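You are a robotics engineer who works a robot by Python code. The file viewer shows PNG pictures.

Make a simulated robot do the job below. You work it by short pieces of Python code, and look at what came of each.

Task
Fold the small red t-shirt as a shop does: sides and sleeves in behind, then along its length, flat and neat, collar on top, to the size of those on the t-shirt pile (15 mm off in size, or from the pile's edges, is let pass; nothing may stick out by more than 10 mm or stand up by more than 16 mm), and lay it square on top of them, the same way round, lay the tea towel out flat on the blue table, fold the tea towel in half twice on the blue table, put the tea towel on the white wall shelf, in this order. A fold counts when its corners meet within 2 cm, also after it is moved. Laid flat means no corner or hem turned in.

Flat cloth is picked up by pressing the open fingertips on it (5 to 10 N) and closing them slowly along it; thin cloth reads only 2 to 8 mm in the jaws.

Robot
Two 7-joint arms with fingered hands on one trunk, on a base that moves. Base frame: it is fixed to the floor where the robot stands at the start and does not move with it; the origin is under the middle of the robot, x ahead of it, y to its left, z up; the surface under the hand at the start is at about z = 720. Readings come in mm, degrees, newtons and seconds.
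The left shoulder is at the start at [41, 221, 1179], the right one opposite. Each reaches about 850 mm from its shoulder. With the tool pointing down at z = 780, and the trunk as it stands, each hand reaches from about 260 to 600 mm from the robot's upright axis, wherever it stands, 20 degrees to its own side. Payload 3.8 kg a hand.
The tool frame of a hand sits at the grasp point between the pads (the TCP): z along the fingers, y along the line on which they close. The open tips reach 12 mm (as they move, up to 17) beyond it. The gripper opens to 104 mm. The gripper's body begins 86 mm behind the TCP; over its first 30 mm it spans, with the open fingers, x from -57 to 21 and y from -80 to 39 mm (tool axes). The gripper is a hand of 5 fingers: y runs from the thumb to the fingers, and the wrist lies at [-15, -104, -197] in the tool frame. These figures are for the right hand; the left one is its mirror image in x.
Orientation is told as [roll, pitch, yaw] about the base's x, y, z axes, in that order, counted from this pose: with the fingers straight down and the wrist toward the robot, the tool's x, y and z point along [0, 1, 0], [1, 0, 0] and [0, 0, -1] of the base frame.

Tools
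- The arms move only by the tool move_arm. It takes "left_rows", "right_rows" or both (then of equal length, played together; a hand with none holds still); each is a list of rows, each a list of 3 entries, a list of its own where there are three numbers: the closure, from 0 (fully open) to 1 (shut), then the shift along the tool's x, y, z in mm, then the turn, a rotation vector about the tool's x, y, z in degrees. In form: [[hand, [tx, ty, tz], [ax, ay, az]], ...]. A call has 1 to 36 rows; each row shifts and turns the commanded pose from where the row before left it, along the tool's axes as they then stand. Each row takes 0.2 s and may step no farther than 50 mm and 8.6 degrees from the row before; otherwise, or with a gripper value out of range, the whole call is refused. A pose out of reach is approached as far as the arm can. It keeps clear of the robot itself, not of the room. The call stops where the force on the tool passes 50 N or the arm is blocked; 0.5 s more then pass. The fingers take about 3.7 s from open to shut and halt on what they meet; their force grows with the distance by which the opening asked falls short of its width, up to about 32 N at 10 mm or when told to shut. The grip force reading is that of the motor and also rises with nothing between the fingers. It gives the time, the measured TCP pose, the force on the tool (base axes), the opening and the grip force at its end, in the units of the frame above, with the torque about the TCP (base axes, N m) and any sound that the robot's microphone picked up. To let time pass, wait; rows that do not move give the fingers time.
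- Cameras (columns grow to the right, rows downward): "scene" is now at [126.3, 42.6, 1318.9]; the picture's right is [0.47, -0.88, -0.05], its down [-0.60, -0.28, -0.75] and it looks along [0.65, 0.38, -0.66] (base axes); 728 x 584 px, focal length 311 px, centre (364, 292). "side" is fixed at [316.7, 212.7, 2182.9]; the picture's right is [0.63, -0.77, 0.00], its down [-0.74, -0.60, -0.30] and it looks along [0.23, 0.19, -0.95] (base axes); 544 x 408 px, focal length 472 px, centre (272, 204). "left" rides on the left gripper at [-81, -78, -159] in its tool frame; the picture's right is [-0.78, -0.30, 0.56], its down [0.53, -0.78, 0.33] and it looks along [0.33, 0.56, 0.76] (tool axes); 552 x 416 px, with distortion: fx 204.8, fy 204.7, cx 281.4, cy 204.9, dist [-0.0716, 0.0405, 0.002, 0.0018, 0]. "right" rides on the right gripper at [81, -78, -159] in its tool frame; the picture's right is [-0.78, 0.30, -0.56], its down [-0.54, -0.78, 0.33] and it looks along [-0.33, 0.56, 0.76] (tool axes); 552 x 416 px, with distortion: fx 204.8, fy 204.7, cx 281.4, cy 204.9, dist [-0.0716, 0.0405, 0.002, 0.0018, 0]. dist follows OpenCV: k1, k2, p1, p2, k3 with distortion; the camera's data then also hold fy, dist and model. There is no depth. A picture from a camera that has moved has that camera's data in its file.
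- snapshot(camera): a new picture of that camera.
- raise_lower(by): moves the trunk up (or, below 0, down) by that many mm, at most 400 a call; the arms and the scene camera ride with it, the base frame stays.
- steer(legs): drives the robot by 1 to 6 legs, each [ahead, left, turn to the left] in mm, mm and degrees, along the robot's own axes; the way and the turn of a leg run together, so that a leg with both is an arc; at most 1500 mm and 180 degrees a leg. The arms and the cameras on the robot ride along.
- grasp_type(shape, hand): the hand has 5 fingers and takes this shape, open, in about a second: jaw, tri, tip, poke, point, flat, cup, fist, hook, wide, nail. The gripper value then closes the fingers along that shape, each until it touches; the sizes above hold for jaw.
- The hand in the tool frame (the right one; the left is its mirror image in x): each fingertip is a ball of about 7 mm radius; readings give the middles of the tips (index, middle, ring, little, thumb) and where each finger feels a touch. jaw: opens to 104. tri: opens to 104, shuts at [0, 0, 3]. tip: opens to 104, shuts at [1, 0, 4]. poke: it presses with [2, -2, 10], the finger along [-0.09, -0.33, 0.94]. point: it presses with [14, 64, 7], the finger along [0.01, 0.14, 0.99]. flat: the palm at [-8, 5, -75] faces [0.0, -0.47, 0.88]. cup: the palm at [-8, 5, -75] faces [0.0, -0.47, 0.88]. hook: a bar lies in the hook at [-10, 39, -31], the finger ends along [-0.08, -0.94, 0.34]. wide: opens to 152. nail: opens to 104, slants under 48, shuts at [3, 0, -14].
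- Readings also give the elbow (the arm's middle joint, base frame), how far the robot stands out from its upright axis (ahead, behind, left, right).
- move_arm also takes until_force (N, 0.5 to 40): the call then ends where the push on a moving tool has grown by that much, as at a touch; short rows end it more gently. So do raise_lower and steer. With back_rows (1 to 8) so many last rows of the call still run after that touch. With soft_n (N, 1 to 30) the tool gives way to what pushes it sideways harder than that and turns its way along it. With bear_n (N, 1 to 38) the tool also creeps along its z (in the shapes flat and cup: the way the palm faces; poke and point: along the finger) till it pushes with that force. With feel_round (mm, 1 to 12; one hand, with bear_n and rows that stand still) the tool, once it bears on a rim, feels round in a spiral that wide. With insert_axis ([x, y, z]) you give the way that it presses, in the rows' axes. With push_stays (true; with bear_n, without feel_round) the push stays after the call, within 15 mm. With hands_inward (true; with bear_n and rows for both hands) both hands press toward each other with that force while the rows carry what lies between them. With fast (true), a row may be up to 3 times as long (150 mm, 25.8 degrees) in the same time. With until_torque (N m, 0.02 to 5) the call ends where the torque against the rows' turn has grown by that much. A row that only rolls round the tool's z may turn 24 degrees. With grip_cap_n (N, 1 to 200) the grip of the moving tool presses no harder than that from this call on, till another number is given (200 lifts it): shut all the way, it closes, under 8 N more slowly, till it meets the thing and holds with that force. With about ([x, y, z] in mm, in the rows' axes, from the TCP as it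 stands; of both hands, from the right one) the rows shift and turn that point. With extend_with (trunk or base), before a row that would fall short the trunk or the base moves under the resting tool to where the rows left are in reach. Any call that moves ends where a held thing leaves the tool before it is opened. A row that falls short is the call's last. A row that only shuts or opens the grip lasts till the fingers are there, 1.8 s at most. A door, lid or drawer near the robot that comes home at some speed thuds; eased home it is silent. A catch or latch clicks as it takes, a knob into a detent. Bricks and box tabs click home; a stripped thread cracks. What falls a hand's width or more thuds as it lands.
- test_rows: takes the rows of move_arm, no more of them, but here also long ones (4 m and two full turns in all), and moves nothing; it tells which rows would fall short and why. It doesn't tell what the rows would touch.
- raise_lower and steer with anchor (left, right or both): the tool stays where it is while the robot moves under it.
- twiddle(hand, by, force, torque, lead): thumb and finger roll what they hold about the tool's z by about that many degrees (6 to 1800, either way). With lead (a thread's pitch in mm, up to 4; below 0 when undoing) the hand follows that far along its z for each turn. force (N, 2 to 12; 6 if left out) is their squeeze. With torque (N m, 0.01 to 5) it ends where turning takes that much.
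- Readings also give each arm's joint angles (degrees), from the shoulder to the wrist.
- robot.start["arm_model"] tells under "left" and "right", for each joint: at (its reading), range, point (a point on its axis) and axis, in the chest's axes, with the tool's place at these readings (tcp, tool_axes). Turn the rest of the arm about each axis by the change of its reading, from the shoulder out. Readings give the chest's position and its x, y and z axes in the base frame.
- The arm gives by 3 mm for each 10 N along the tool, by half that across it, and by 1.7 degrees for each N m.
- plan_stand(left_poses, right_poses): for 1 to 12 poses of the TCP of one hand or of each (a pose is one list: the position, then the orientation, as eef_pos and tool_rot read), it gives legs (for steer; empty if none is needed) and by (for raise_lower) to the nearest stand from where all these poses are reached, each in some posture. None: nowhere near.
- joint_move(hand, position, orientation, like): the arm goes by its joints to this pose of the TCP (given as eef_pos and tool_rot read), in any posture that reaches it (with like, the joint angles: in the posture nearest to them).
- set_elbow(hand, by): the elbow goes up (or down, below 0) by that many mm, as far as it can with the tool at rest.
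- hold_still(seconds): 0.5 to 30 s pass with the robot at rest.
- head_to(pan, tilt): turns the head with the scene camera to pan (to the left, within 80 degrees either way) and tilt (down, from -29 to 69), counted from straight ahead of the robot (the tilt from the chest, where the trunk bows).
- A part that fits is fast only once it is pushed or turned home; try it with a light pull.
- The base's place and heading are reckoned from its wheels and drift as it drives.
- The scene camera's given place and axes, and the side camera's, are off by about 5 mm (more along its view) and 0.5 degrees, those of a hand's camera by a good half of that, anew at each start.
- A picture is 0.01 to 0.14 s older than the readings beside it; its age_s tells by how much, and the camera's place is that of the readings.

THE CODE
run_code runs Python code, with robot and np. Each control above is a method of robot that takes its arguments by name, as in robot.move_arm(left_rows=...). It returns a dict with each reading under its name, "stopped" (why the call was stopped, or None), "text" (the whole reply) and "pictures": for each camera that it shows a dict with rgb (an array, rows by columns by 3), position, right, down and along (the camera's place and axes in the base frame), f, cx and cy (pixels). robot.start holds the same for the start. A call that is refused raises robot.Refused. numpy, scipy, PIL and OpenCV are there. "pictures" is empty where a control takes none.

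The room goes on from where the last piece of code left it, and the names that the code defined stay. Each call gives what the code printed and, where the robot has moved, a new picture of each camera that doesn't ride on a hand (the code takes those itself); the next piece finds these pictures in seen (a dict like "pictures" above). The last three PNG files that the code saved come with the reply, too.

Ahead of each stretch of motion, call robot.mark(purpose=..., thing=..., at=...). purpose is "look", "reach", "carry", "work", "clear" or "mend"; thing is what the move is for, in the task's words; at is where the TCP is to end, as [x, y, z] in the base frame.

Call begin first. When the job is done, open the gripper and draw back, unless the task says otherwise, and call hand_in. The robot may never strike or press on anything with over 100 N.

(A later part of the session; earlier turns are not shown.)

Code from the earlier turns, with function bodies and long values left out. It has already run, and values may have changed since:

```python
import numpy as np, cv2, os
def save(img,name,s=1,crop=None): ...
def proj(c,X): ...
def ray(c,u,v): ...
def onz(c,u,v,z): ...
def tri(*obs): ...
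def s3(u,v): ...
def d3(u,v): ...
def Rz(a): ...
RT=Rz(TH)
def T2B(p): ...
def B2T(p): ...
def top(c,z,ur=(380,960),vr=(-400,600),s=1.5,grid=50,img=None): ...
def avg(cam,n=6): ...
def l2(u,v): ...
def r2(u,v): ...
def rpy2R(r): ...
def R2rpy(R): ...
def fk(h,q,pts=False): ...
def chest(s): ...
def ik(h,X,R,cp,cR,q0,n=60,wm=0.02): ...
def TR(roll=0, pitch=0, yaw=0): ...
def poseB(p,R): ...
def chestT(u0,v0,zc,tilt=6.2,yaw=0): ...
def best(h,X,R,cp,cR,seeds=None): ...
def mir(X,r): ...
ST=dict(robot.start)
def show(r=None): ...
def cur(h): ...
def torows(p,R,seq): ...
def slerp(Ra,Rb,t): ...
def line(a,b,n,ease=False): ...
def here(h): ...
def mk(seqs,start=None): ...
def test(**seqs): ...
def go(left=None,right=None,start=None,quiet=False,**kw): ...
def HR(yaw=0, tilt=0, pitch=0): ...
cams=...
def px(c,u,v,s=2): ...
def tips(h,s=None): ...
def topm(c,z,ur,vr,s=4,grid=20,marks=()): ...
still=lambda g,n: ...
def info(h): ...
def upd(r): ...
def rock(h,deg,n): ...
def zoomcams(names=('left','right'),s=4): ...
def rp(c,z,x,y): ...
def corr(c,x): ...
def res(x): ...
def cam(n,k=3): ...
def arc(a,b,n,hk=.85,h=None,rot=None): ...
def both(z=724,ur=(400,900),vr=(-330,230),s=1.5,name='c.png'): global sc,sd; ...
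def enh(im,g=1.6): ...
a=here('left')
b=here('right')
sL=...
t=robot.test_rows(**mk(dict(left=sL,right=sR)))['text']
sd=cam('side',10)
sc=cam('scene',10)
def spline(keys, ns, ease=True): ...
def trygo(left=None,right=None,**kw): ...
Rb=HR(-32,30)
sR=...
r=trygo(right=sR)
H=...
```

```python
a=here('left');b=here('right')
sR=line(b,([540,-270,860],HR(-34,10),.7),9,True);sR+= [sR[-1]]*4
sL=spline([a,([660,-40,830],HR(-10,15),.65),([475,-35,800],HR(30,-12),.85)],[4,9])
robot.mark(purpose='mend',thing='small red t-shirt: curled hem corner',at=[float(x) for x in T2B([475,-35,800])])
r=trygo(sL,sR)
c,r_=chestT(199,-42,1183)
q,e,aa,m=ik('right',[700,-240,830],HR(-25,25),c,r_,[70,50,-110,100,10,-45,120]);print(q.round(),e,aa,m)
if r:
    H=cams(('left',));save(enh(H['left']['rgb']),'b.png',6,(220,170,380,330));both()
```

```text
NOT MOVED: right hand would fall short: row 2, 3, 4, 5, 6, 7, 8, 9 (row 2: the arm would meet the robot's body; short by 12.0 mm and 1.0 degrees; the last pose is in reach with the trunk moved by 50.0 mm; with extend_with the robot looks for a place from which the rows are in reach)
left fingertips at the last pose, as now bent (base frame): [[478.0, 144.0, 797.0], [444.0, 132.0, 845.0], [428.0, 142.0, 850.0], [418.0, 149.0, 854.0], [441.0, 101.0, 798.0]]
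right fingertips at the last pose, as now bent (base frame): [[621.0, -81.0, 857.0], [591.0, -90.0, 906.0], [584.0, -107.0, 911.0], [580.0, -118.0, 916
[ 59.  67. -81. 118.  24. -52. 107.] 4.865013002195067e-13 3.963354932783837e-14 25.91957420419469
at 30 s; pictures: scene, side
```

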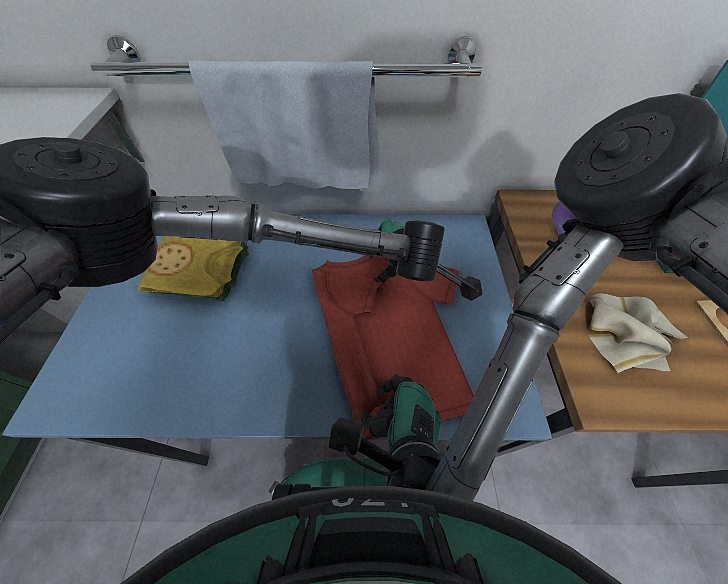

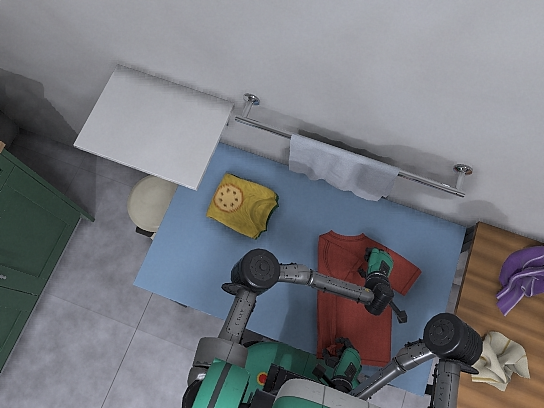

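```python
def chest_now():
    cp,cR=chest(ST);return B2T(cp),RT.T@cR
def handpts(h):
    s=1 if h=='right' else -1
    return np.array([[0,0,10],[s*81,-78,-159],[s*100,-90,-175],[-s*58,40,-70],[-s*58,-68,-100],[s*24,-68,-100],[-s*15,-104,-197],[0,35,0],[0,-35,0]],float)
def jpath(h,q0,q1,n=10):
    cp,cR=chest_now()
    for t in np.linspace(0,1,n+1):
        q=np.array(q0)*(1-t)+np.array(q1)*t;X,R_,PP,AX=fk(h,q,True);X=cR@X+cp;R_=cR@R_;pts=X+handpts(h)@R_.T
        print(round(t,1),X.round(),'minz',pts[:,2].min().round(),'v',pts[:,1].min().round(),pts[:,1].max().round(),'umax',pts[:,0].max().round(),'elb',(cR@PP[3]+cp).round())
cp,cR=chest_now()
q,e,aa,m=ik('right',[690,-220,850],HR(-20,22),cp,cR,[80,45,-115,105,0,-50,120]);print(q.round(),e,aa,m)
jpath('right',ST['right_joint angles'],q)
```

```text
[ 66.  66. -84. 121.  28. -55. 101.] 1.8198773652309366e-13 2.84095856501398e-14 23.151946181665977
0.0 [456. -60. 791.] minz 782.0 v -153.0 -12.0 umax 485.0 elb [ 526. -262. 1131.]
0.1 [406. -73. 752.] minz 740.0 v -161.0 -32.0 umax 433.0 elb [ 523. -292. 1120.]
0.2 [349. -63. 745.] minz 727.0 v -136.0 -33.0 umax 463.0 elb [ 516. -322. 1111.]
0.3 [309. -25. 769.] minz 753.0 v -113.0 -2.0 umax 463.0 elb [ 506. -351. 1102.]
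0.4 [310.  26. 814.] minz 806.0 v -142.0 35.0 umax 435.0 elb [ 493. -379. 1096.]
0.5 [359.  69. 863.] minz 856.0 v -146.0 78.0 umax 441.0 elb [ 477. -407. 1091.]
0.6 [446.  83. 900.] minz 884.0 v -127.0 106.0 umax 506.0 elb [ 458. -433. 1089.]
0.7 [548.  54. 915.] minz 893.0 v -146.0 82.0 umax 581.0 elb [ 437. -458. 1089.]
0.8 [637. -17. 905.] minz 886.0 v -181.0 4.0 umax 682.0 elb [ 415. -480. 1092.]
0.9 [ 687. -116.  879.] minz 868.0 v -222.0 -107.0 umax 723.0 elb [ 390. -500. 1098.]
1.0 [ 690. -220.  850.] minz 841.0 v -309.0 -164.0 umax 723.0 elb [ 364. -518. 1108.]
at 30 s; pictures: none, as the robot has not moved
```

```python
a=here('left');b=here('right')
for tgt in [([660,-210,890],HR(-20,5),.7),([640,-200,900],HR(-34,10),.7)]:
    sR=spline([b,([520,-80,815],HR(-32,24),.7),tgt],[5,8])
    sL=spline([a,([670,30,840],HR(-8,8),.65),([520,60,820],HR(20,-12),.8)],[6,7])
    print(robot.test_rows(**mk(dict(left=sL,right=sR)))['text'][:300])
    qq=np.array(ST['right_joint angles'])
    for p,R_,g in sR: qq,e,aa,m=ik('right',p,R_,cp,cR,qq,15)
    print(qq.round(),e)
    jpath('right',qq,q,8)
```

```text
every row is in reach
left fingertips at the last pose, as now bent (base frame): [[493.0, 245.0, 816.0], [456.0, 239.0, 864.0], [442.0, 252.0, 870.0], [434.0, 261.0, 873.0], [448.0, 209.0, 817.0]]
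right fingertips at the last pose, as now bent (base frame): [[715.0, 21.0, 886.0], [688.0, 9.0, 936.0
[  98.   56. -110.  127. -139.   74.  -77.] 1.302446348448666e-13
0.0 [ 660. -210.  890.] minz 880.0 v -284.0 -100.0 umax 693.0 elb [ 420. -493. 1177.]
0.1 [ 613. -128.  879.] minz 862.0 v -227.0 -111.0 umax 641.0 elb [ 416. -496. 1165.]
0.2 [596. -63. 913.] minz 881.0 v -215.0 -52.0 umax 671.0 elb [ 410. -499. 1155.]
0.4 [615. -33. 960.] minz 927.0 v -243.0 -24.0 umax 660.0 elb [ 404. -502. 1145.]
0.5 [658. -41. 990.] minz 951.0 v -251.0 -18.0 umax 677.0 elb [ 397. -506. 1136.]
0.6 [702. -77. 987.] minz 937.0 v -238.0 -43.0 umax 712.0 elb [ 389. -509. 1127.]
0.8 [ 728. -126.  955.] minz 937.0 v -247.0 -98.0 umax 739.0 elb [ 381. -512. 1120.]
0.9 [ 725. -176.  905.] minz 889.0 v -268.0 -140.0 umax 755.0 elb [ 373. -515. 1113.]
1.0 [ 690. -220.  850.] minz 841.0 v -309.0 -164.0 umax 723.0 elb [ 364. -518. 1108.]
every row is in reach
left fingertips at the last pose, as now bent (base frame): [[493.0, 245.0, 816.0], [456.0, 239.0, 864.0], [442.0, 252.0, 870.0], [434.0, 261.0, 873.0], [448.0, 209.0, 817.0]]
right fingertips at the last pose, as now bent (base frame): [[693.0, 18.0, 896.0], [662.0, 9.0, 945.0
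[ 102.   53. -114.  131. -138.   83.  -56.] 1.8198773652309366e-13
0.0 [ 640. -200.  900.] minz 890.0 v -280.0 -93.0 umax 669.0 elb [ 432. -482. 1189.]
0.1 [ 590. -125.  879.] minz 859.0 v -221.0 -103.0 umax 635.0 elb [ 427. -487. 1175.]
0.2 [564. -60. 903.] minz 871.0 v -196.0 -45.0 umax 654.0 elb [ 421. -492. 1162.]
0.4 [578. -22. 947.] minz 918.0 v -230.0 -12.0 umax 632.0 elb [ 413. -496. 1150.]
0.5 [621. -20. 981.] minz 949.0 v -233.0 2.0 umax 645.0 elb [ 405. -501. 1139.]
0.6 [673. -50. 986.] minz 947.0 v -225.0 -18.0 umax 685.0 elb [ 395. -505. 1129.]
0.8 [ 712. -103.  959.] minz 939.0 v -238.0 -76.0 umax 723.0 elb [ 386. -510. 1121.]
0.9 [ 720. -163.  908.] minz 893.0 v -259.0 -135.0 umax 750.0 elb [ 375. -514. 1114.]
1.0 [ 690. -220.  850.] minz 841.0 v -309.0 -164.0 umax 723.0 elb [ 364. -518. 1108.]
at 30 s; pictures: scene, side
```

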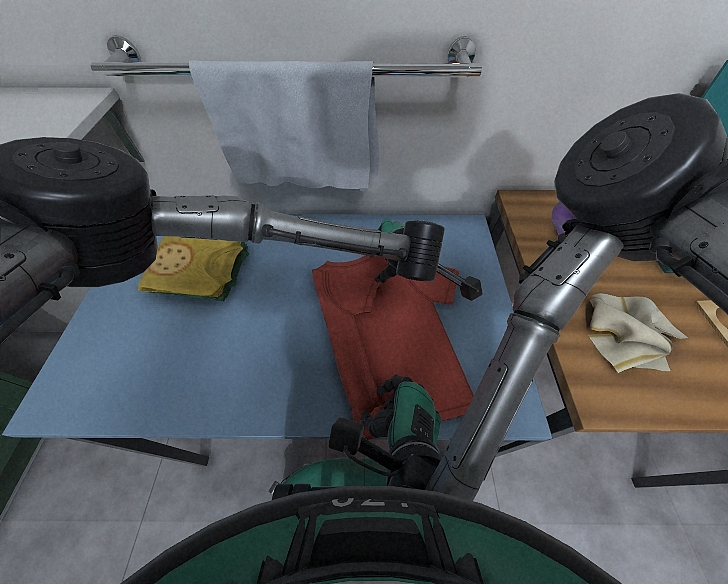

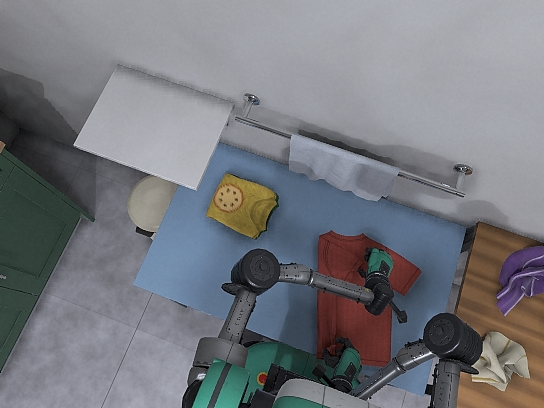

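```python
sR=spline([b,([520,-80,815],HR(-32,24),.7),([660,-210,890],HR(-20,5),.7)],[5,8])
sL=spline([a,([670,30,840],HR(-8,8),.65),([480,50,800],HR(20,-15),.85)],[6,7])
r=trygo(sL,sR)
def jm(h,p,R_,like=None):
    pb=poseB(p,R_);kw={} if like is None else dict(like=[float(x) for x in like])
    r=upd(robot.joint_move(hand=h,position=[float(x) for x in pb[:3]],orientation=[float(x) for x in pb[3:]],**kw));show();return r
if r:
    robot.mark(purpose='reach',thing='small red t-shirt: right sleeve',at=[float(x) for x in T2B([690,-220,850])])
    try: jm('right',[690,-220,850],HR(-20,22),q)
    except robot.Refused as e: print(e)
    H=cams(('left',));both()
    save(np.hstack([enh(top(c,728,(380,540),(-130,20),3.8,20)) for c in (sd,H['left'],sc)]),'b.png')
```

```text
t 32.7 stopped None
  left T [480.3  48.5 797.6] rpyT [-15.    0.   20.1] F [ 0.2 -0.7 -0.2] w 14.4 gf 0.1 q [  63.   52. -114.  144.   -1.  -91.  130.] elb [ 404.  391. 1061.]
  right T [ 660.4 -209.1  889.1] rpyT [  4.6   0.3 -20. ] F [-0.3  0.2  0.1] w 31.2 gf 0.0 q [ 114.   51. -126.  126. -135.   68.  -70.] elb [ 433. -477. 1223.]
t 36.6 stopped None
  left T [480.6  48.4 797.8] rpyT [-14.9   0.   20.1] F [ 0.2 -0.4  0. ] w 16.0 gf 0.0 q [  63.   52. -114.  144.   -1.  -91.  129.] elb [ 404.  391. 1061.]
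  right T [ 689.1 -220.   849. ] rpyT [ 22.1   0.2 -20.3] F [-0.3  0.  -0.1] w 31.2 gf 0.1 q [ 62.  65. -81. 121.  28. -56. 100.] elb [ 361. -517. 1102.]
at 37 s; pictures: scene, side, a.png, c.png, b.png
```

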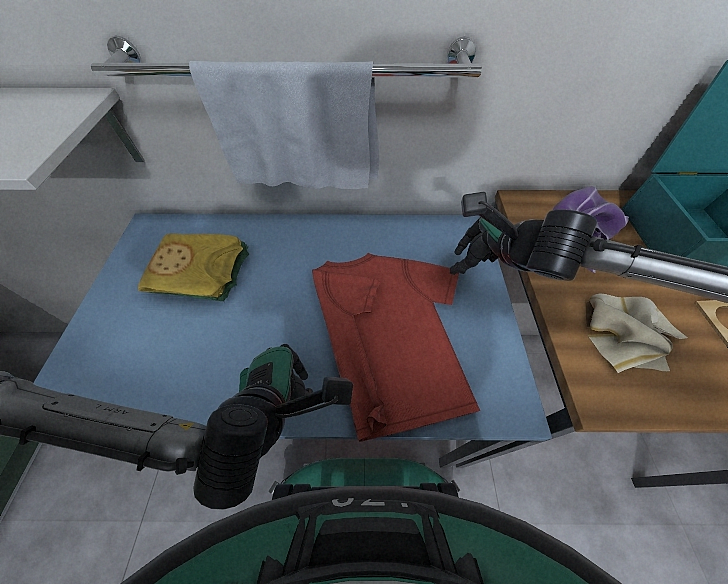

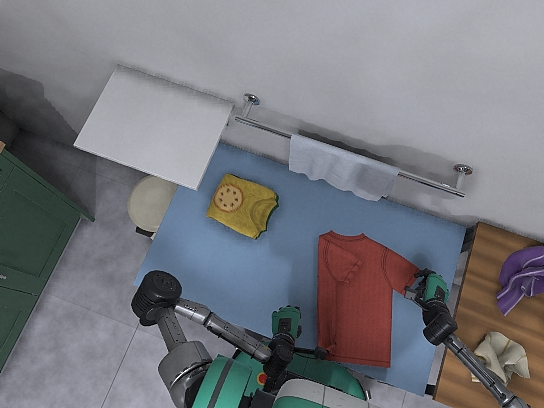

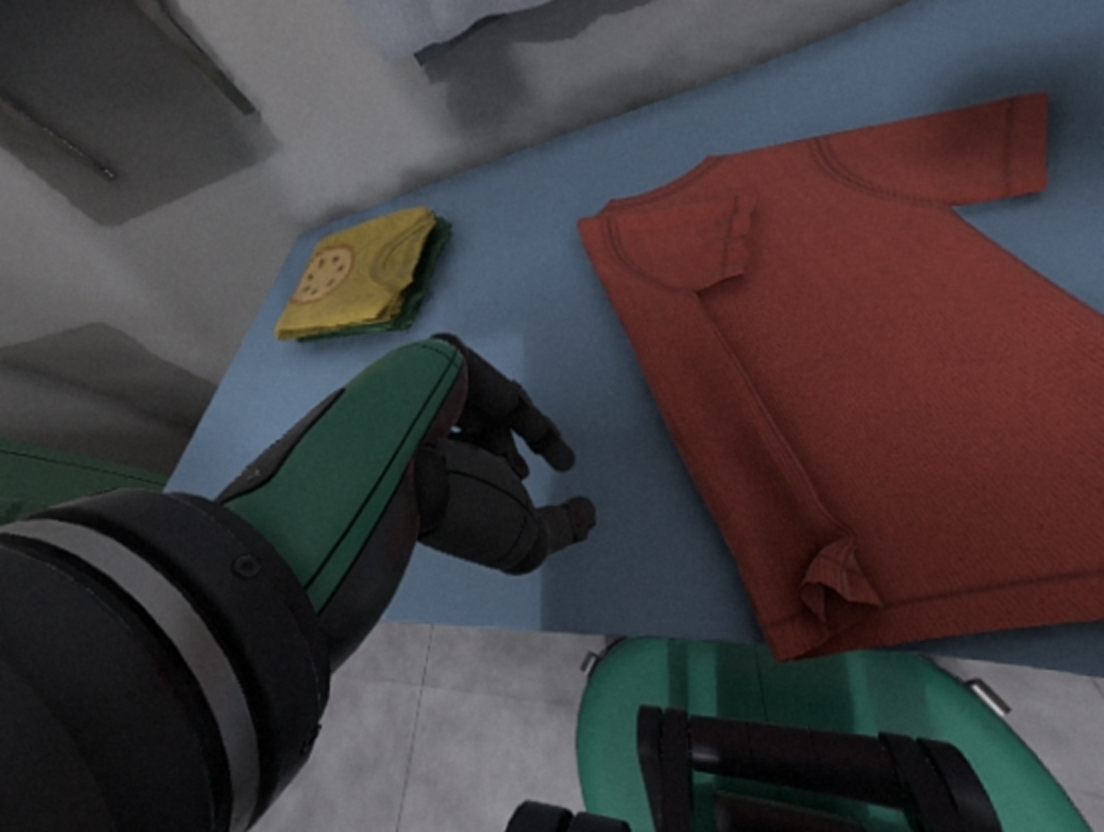

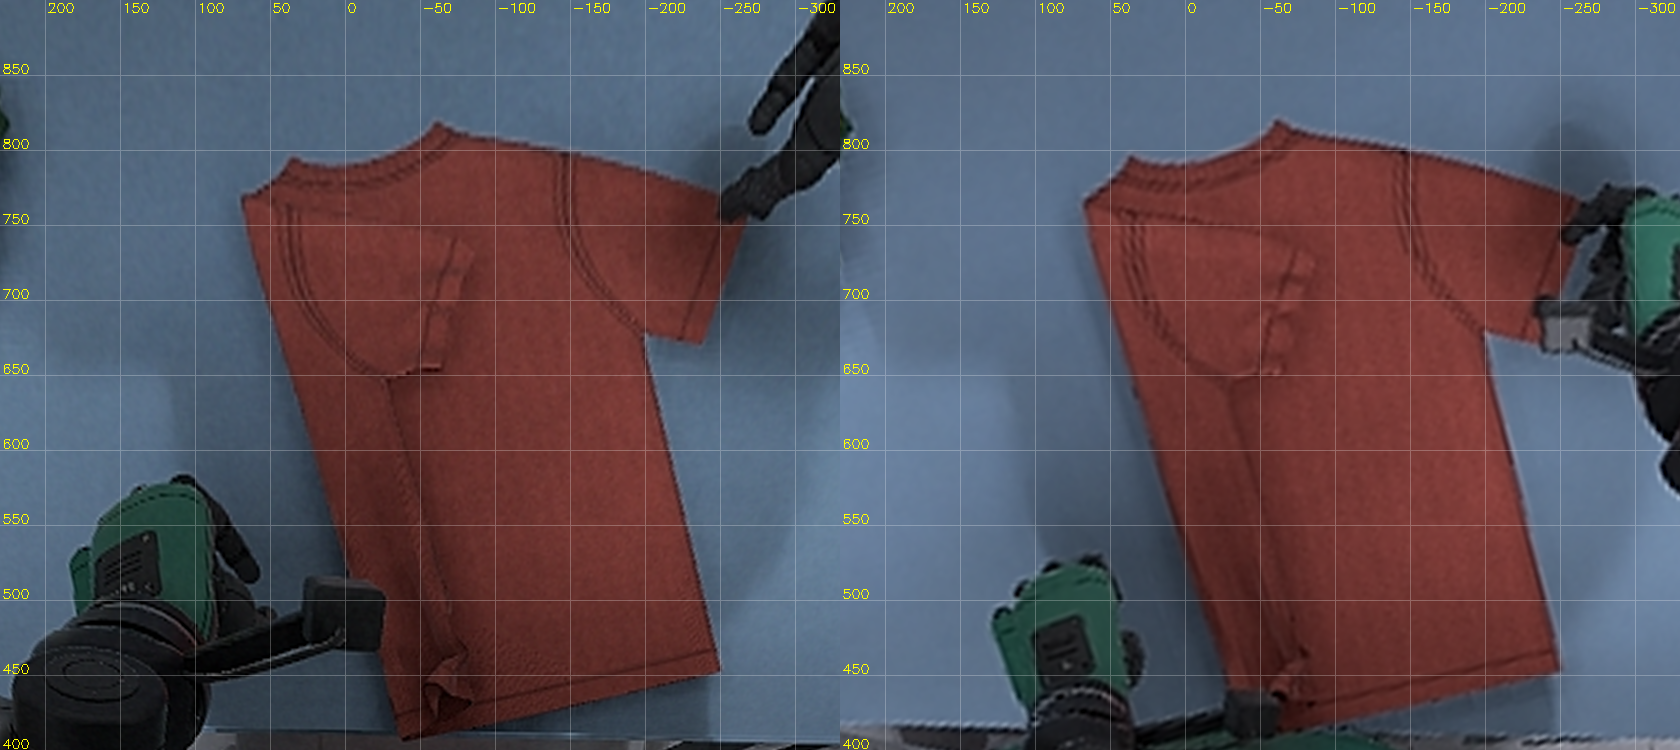

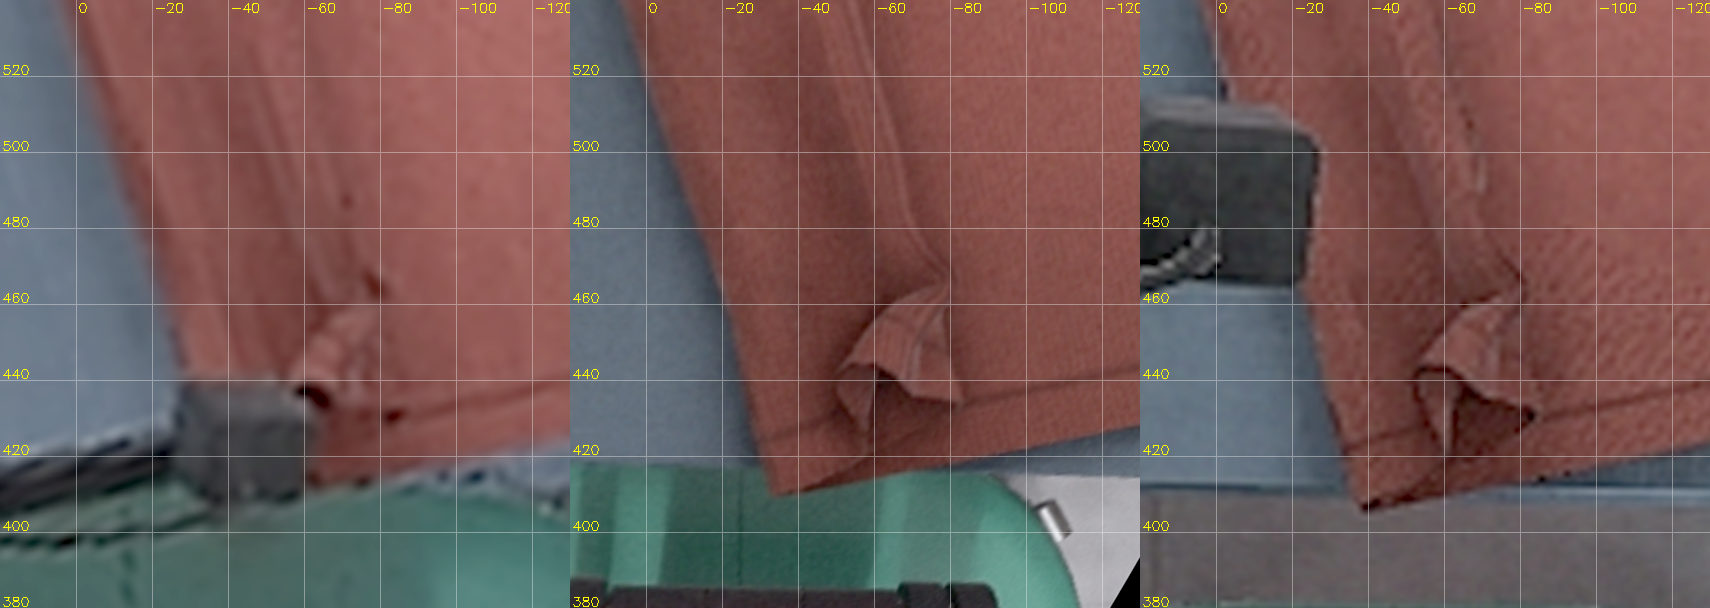

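```python
cp,cR=chest_now()
def chain(h,keys,q0=None,n=6):
    qq=np.array(q0 if q0 is not None else ST[h+'_joint angles'],float);prev=None;o=[]
    for k in keys:
        seq=[(k[0],k[1],0)] if prev is None else line((prev[0],prev[1],0),(k[0],k[1],0),n)
        worst=0
        for p,R_,g in seq:
            qq,e,aa,m=ik(h,p,R_,cp,cR,qq,25);worst=max(worst,e+3*aa)
        print('  ',np.round(k[0]),qq.round(),'err',round(worst),'margin',round(m));prev=k
for tl in (30,40,45):
  for yw in (-7,-25):
    print(tl,yw);chain('left',[([484,-126,732],HR(yw,tl)),([495,-20,740],HR(0,-45))])
print('far');chain('right',[([690,-215,732],HR(-37,35)),([735,15,740],HR(20,-45))])
a=here('left')
sL=spline([a,([472,-35,765],HR(20,-5),.9),([467,-45,737],HR(20,-5,-2),.9),([498,70,737],HR(25,-12,-2),.9),([470,57,737],HR(25,-12,-2),.4)],[5,3,10,6]);print(robot.test_rows(**mk(dict(left=sL)))['text'][:300])
```

```text
30 -7
   [ 484 -126  732] [  62.  -10. -115.   90.   25. -110.   94.] err 0 margin 5
   [495 -20 740] [ 10.  56. -66. 123. -24. -27. 119.] err 0 margin 21
30 -25
   [ 484 -126  732] [  58.   -2. -113.   99.    9. -104.   77.] err 0 margin 11
   [495 -20 740] [  5.  55. -61. 123. -21. -26. 114.] err 0 margin 21
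40 -7
   [ 484 -126  732] [  60.  -17. -117.   80.   26. -114.   88.] err 6 margin 1
   [495 -20 740] [ 12.  57. -68. 123. -25. -28. 121.] err 0 margin 21
40 -25
   [ 484 -126  732] [  56.   -8. -115.   92.    7. -111.   72.] err 0 margin 4
   [495 -20 740] [  4.  54. -59. 123. -20. -26. 112.] err 0 margin 21
45 -7
   [ 484 -126  732] [  58.  -20. -117.   74.   25. -114.   84.] err 21 margin 1
   [495 -20 740] [ 12.  57. -69. 123. -26. -28. 122.] err 0 margin 21
45 -25
   [ 484 -126  732] [  53.  -10. -115.   87.    5. -113.   68.] err 0 margin 2
   [495 -20 740] [  1.  53. -56. 123. -18. -25. 108.] err 0 margin 21
far
   [ 690 -215  732] [ 32.  54. -67. 107.  -6. -50. 129.] err 0 margin 37
   [735  15 740] [ 54. -12. -86.  51.  -7. -81.  43.] err 0 margin 11
every row is in reach
left fingertips at the last pose, as now bent (base frame): [[434.0, 219.0, 735.0], [408.0, 222.0, 784.0], [394.0, 232.0, 789.0], [385.0, 240.0, 793.0], [412.0, 198.0, 737.0]]
at 37 s; pictures: scene, side
```

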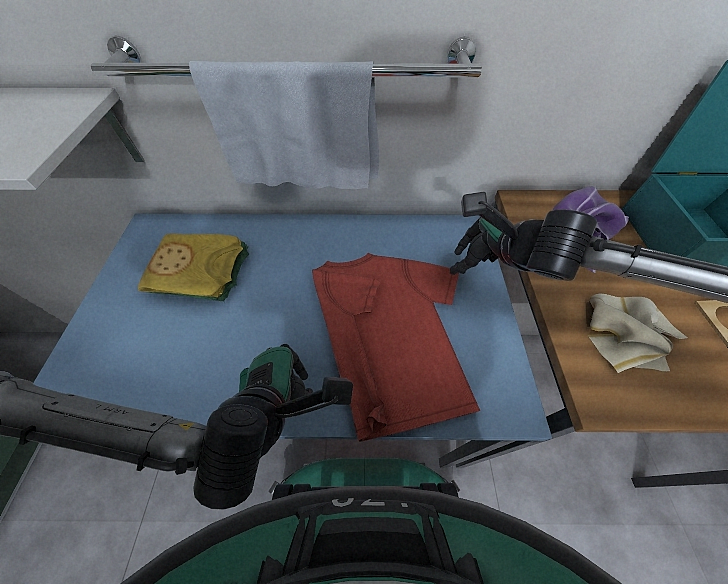

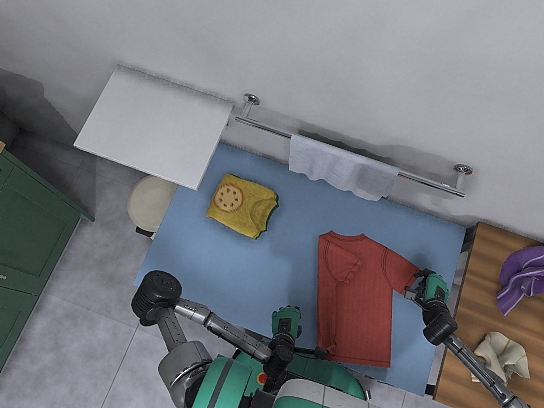

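```python
a=here('left');R1=HR(25,-8,-2.5)
sL=spline([a,([470,-38,768],R1,.9),([468,-46,738],R1,.9)],[5,3])
r=trygo(sL,quiet=True)
if r:
    b=here('left');e=(b[0]+[30,115,0],HR(22,-10,-2.5),.9)
    r=go([b]*4+line(b,e,12,True),bear_n=3.5);info('left')
    H=cams(('left',));both()
    save(np.hstack([enh(top(c,728,(420,580),(-30,120),3.8,20)) for c in (sd,H['left'],sc)]),'b.png')
```

```text
t 42.4 stopped None
  left T [497.   66.9 735.4] rpyT [-10.2   2.6  22.1] F [-0.3 -1.9  8.7] w 9.0 gf 0.6 q [  57.   51. -110.  132.    1.  -84.  127.] elb [ 396.  387. 1043.]
  right T [ 689.4 -220.4  849.8] rpyT [ 22.    0.  -20.2] F [-0.3  0.2  0.3] w 31.2 gf 0.0 q [ 62.  65. -81. 121.  28. -56. 100.] elb [ 361. -517. 1101.]
  left Ftool [-3.1 -1.4 -8.2] Mtool [ 0.076 -0.012 -0.013] tips [[-1.1, 6.8, 3.1], [-1.8, -11.8, 2.8]] tipz [732.2 733.5] touch None
at 42 s; pictures: scene, side, a.png, c.png, b.png
```

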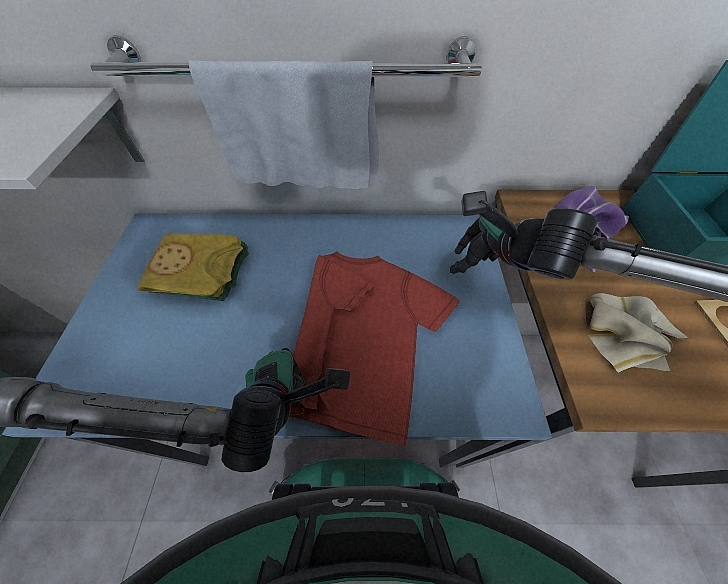

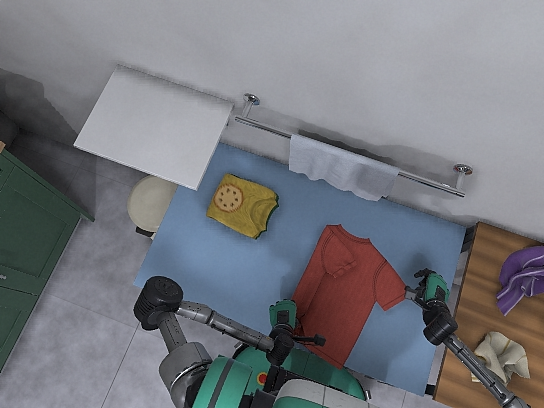

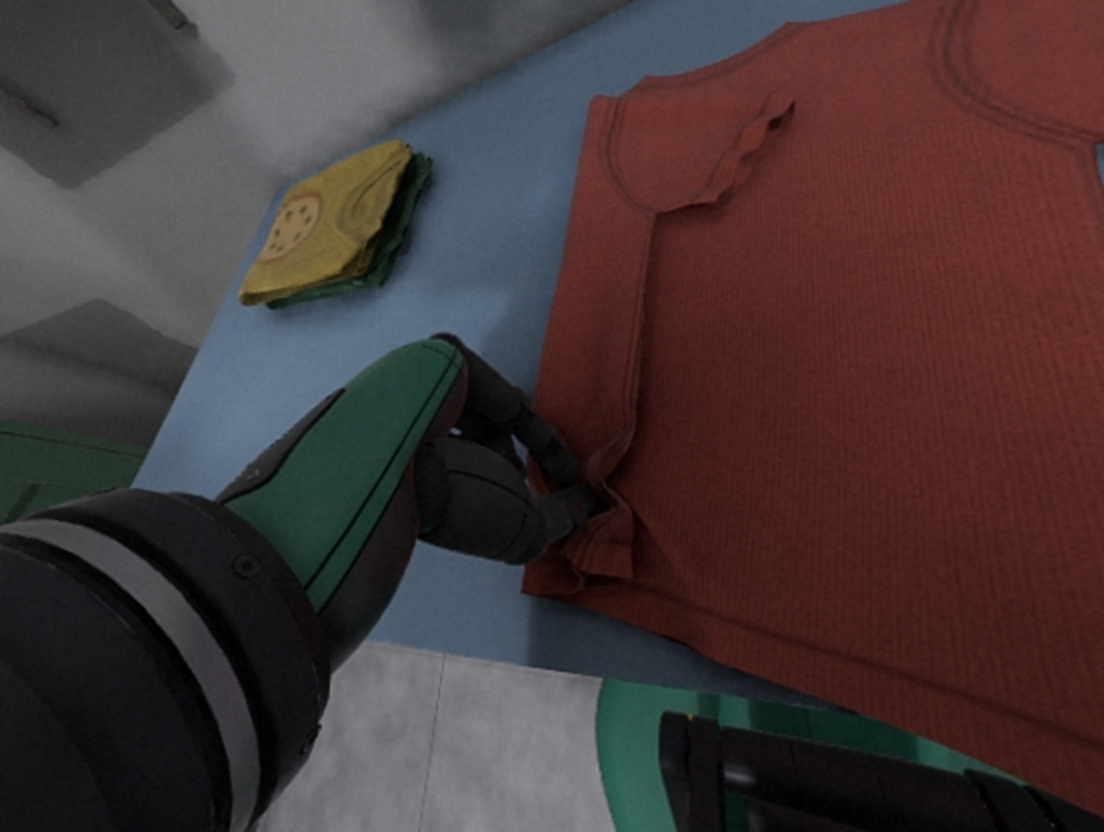

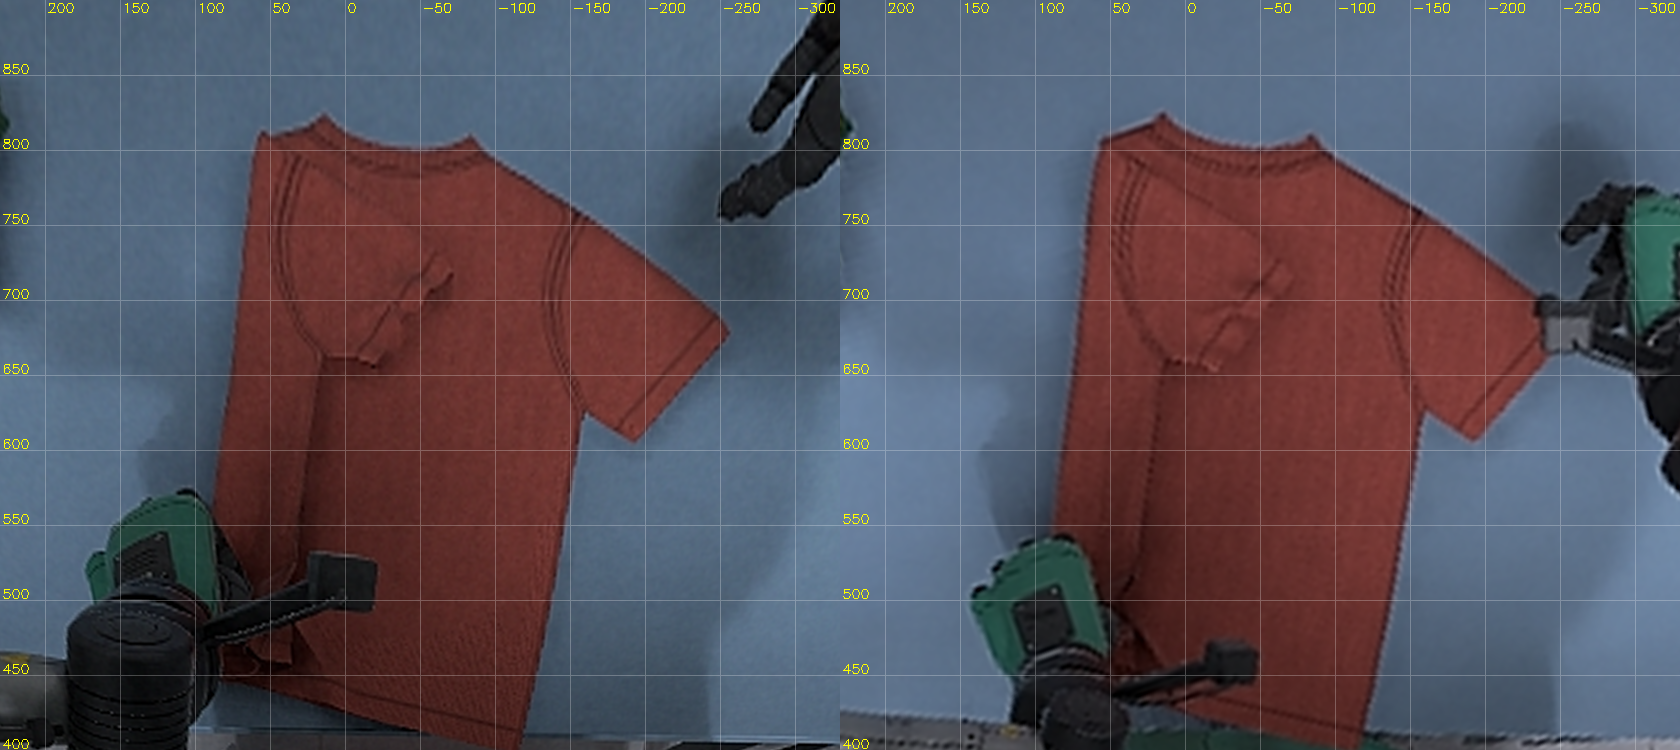

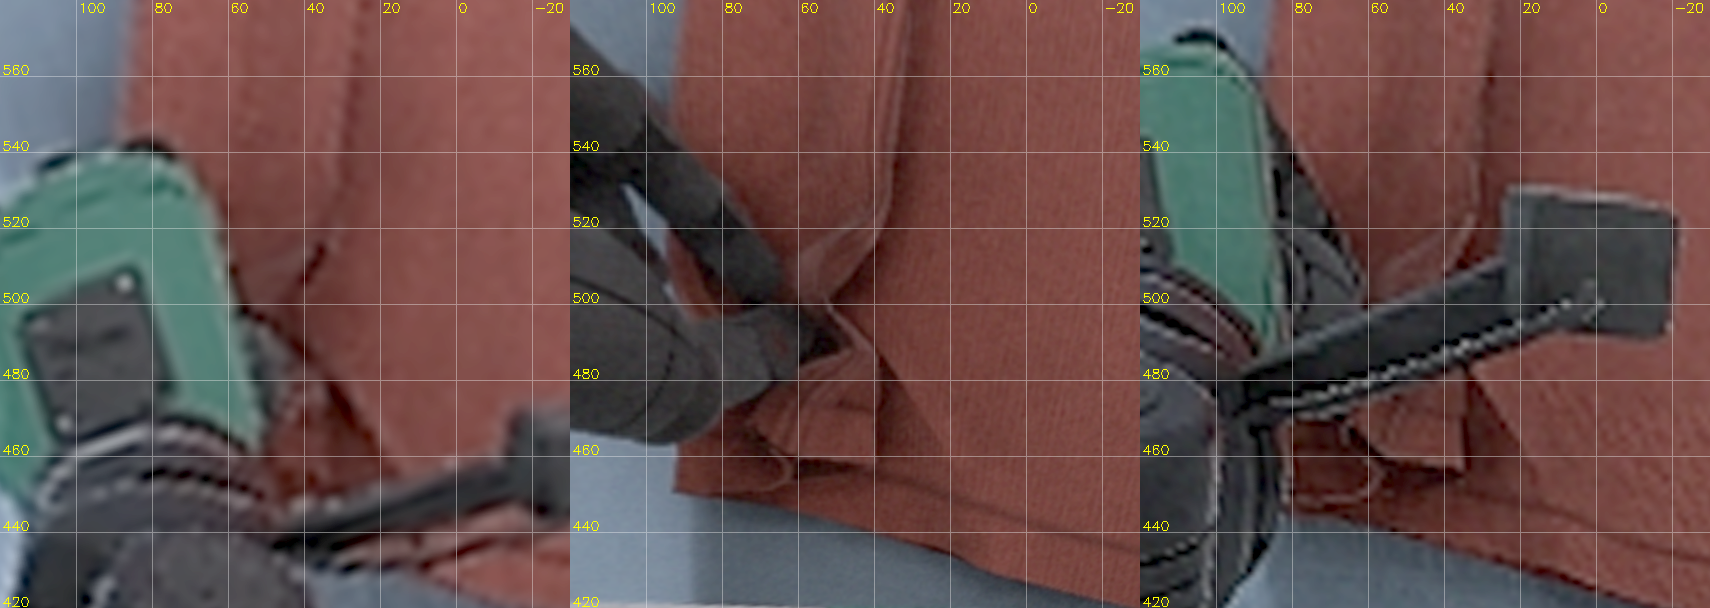

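```python
pin=tips('left')[0].copy();seq=[]
for i in range(1,13):
    t=i/12;g=.9-(.9-.32)*t;w=104*(1-g);R_=HR(22+12*min(1,2*t),-10,-3.2)
    p=pin-R_@np.array([-1.1,(5.5+w/2)-3.5*(1-min(1,3*t)),3.1+1.2*min(1,2*t)]);seq.append((p,R_,g))
seq+=[seq[-1]]
r=trygo(seq,bear_n=4);info('left')
H=cams(('left',));both()
save(np.hstack([enh(top(c,728,(400,560),(-30,120),3.8,20)) for c in (sd,H['left'],sc)]),'b.png')
```

```text
t 45.5 stopped None
  left T [470.5  49.4 737.9] rpyT [-9.9  2.5 34. ] F [1.4 0.3 4.4] w 52.6 gf 6.0 q [  51.   43. -106.  132.    2. -100.  136.] elb [ 399.  355. 1007.]
  right T [ 689.7 -220.1  849.8] rpyT [ 22.    0.  -20.2] F [-0.1 -0.1  0.3] w 31.2 gf 0.1 q [ 62.  65. -81. 121.  28. -56. 100.] elb [ 361. -518. 1102.]
  left Ftool [-1.3  1.1 -4.3] Mtool [-0.155  0.048 -0.016] tips [[-1.0, 33.8, 4.6], [-0.8, -28.3, 2.9]] tipz [732.1 736.4] touch None
at 46 s; pictures: scene, side, a.png, c.png, b.png
```

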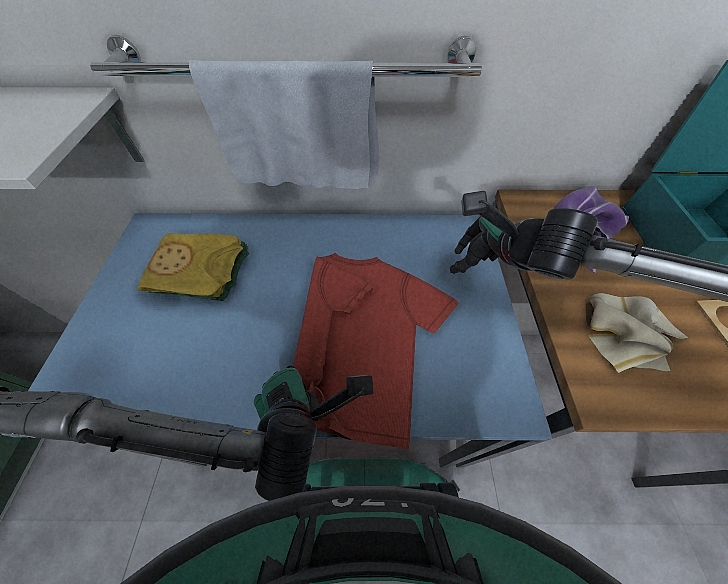

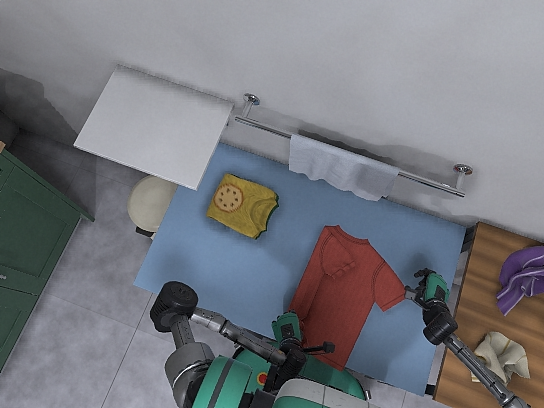

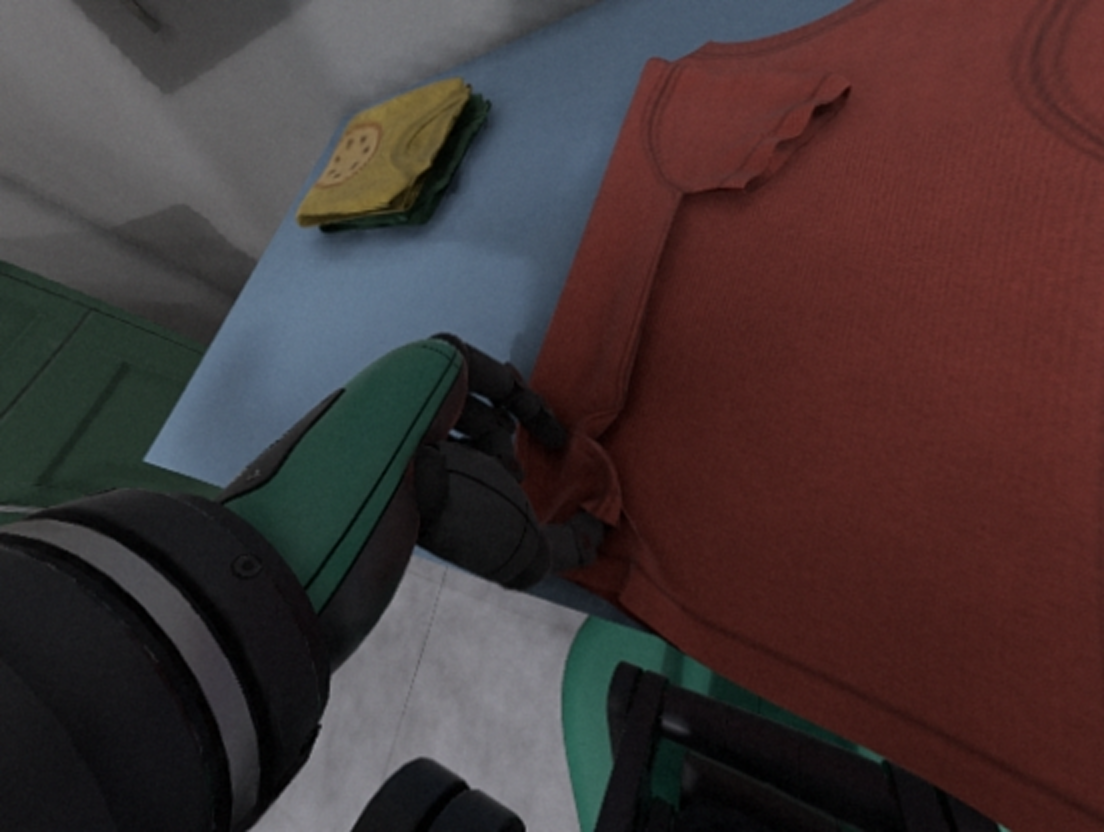

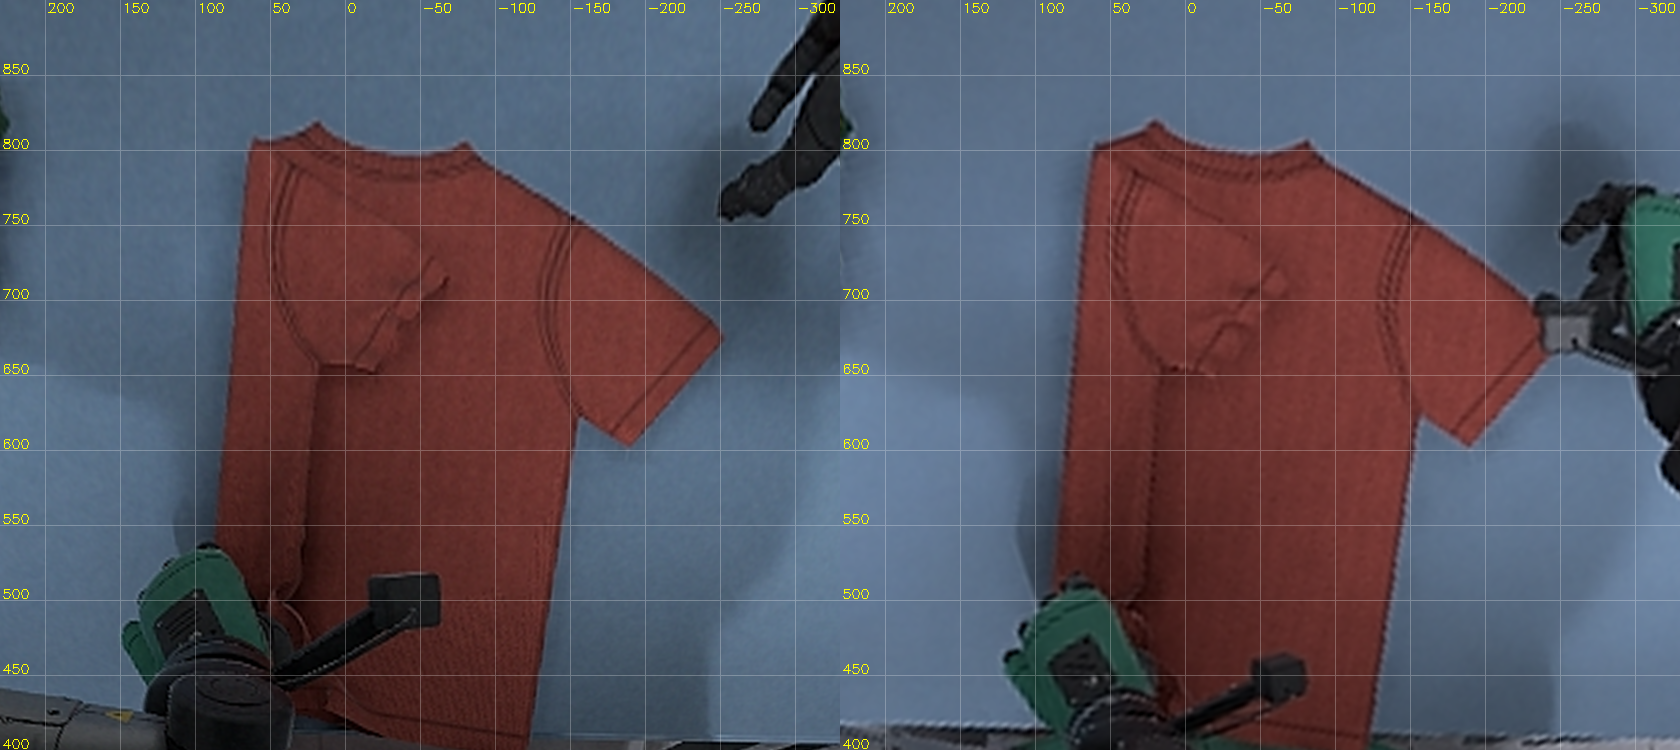

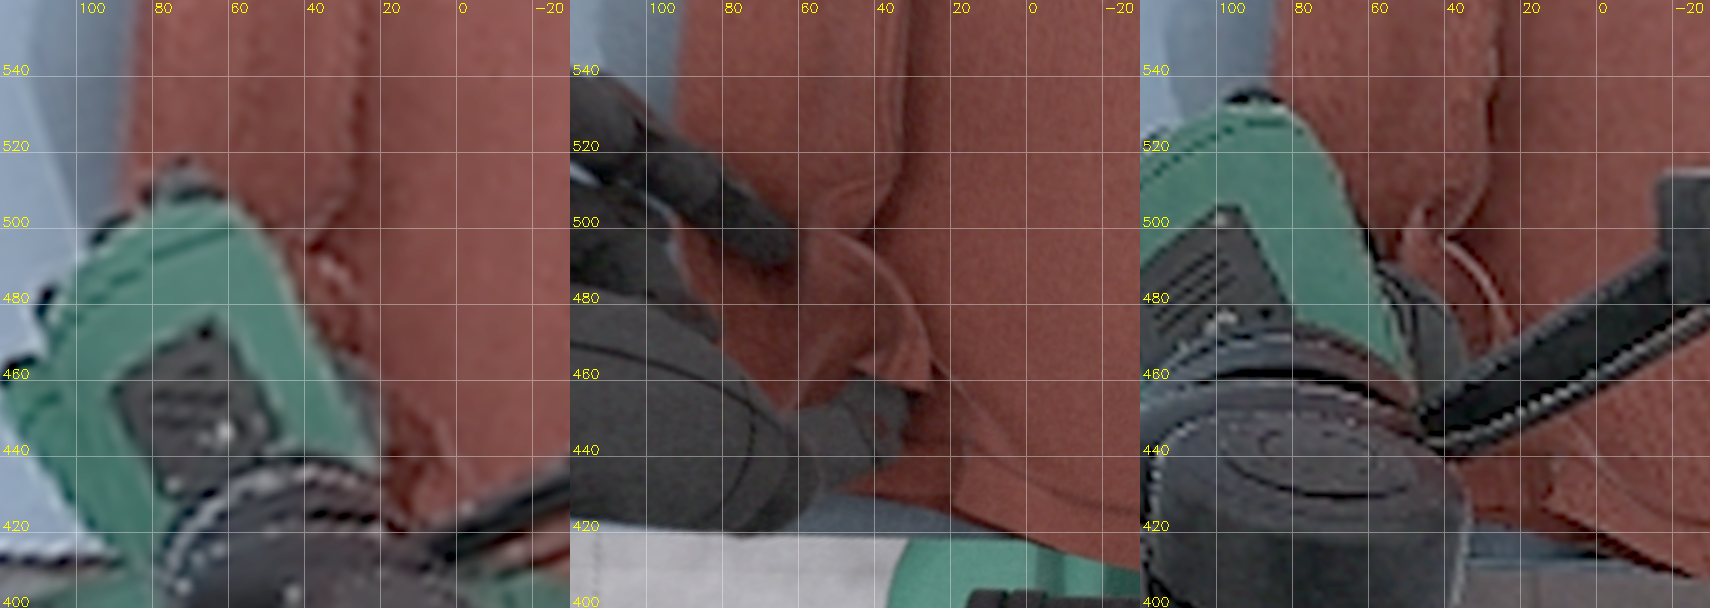

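```python
a=here('left');a=(a[0],a[1],.5)
sL=spline([a,(a[0]+[0,0,10],a[1],.52),(a[0]+[8,-5,32],HR(28,-8),.55),([495,0,795],HR(8,0),.7)],[2,2,4])
robot.mark(purpose='reach',thing='small red t-shirt: right side edge',at=[float(x) for x in T2B([455,-112,732])])
r=trygo(sL)
H=cams(('left',));both()
save(np.hstack([enh(top(c,728,(400,560),(-30,120),3.8,20)) for c in (sd,H['left'],sc)]),'b.png')
```

```text
t 48.2 stopped None
  left T [494.5  -1.  793.7] rpyT [0.2 0.6 7.8] F [ 0.2  0.2 -0.2] w 26.9 gf 0.0 q [  62.   35. -104.  134.   13. -100.  110.] elb [ 449.  321. 1031.]
  right T [ 689.9 -220.2  849.6] rpyT [ 22.    0.1 -20.2] F [-0.2  0.2  0.3] w 31.2 gf 0.1 q [ 62.  65. -81. 121.  28. -56. 100.] elb [ 361. -518. 1101.]
at 48 s; pictures: scene, side, a.png, c.png, b.png
```

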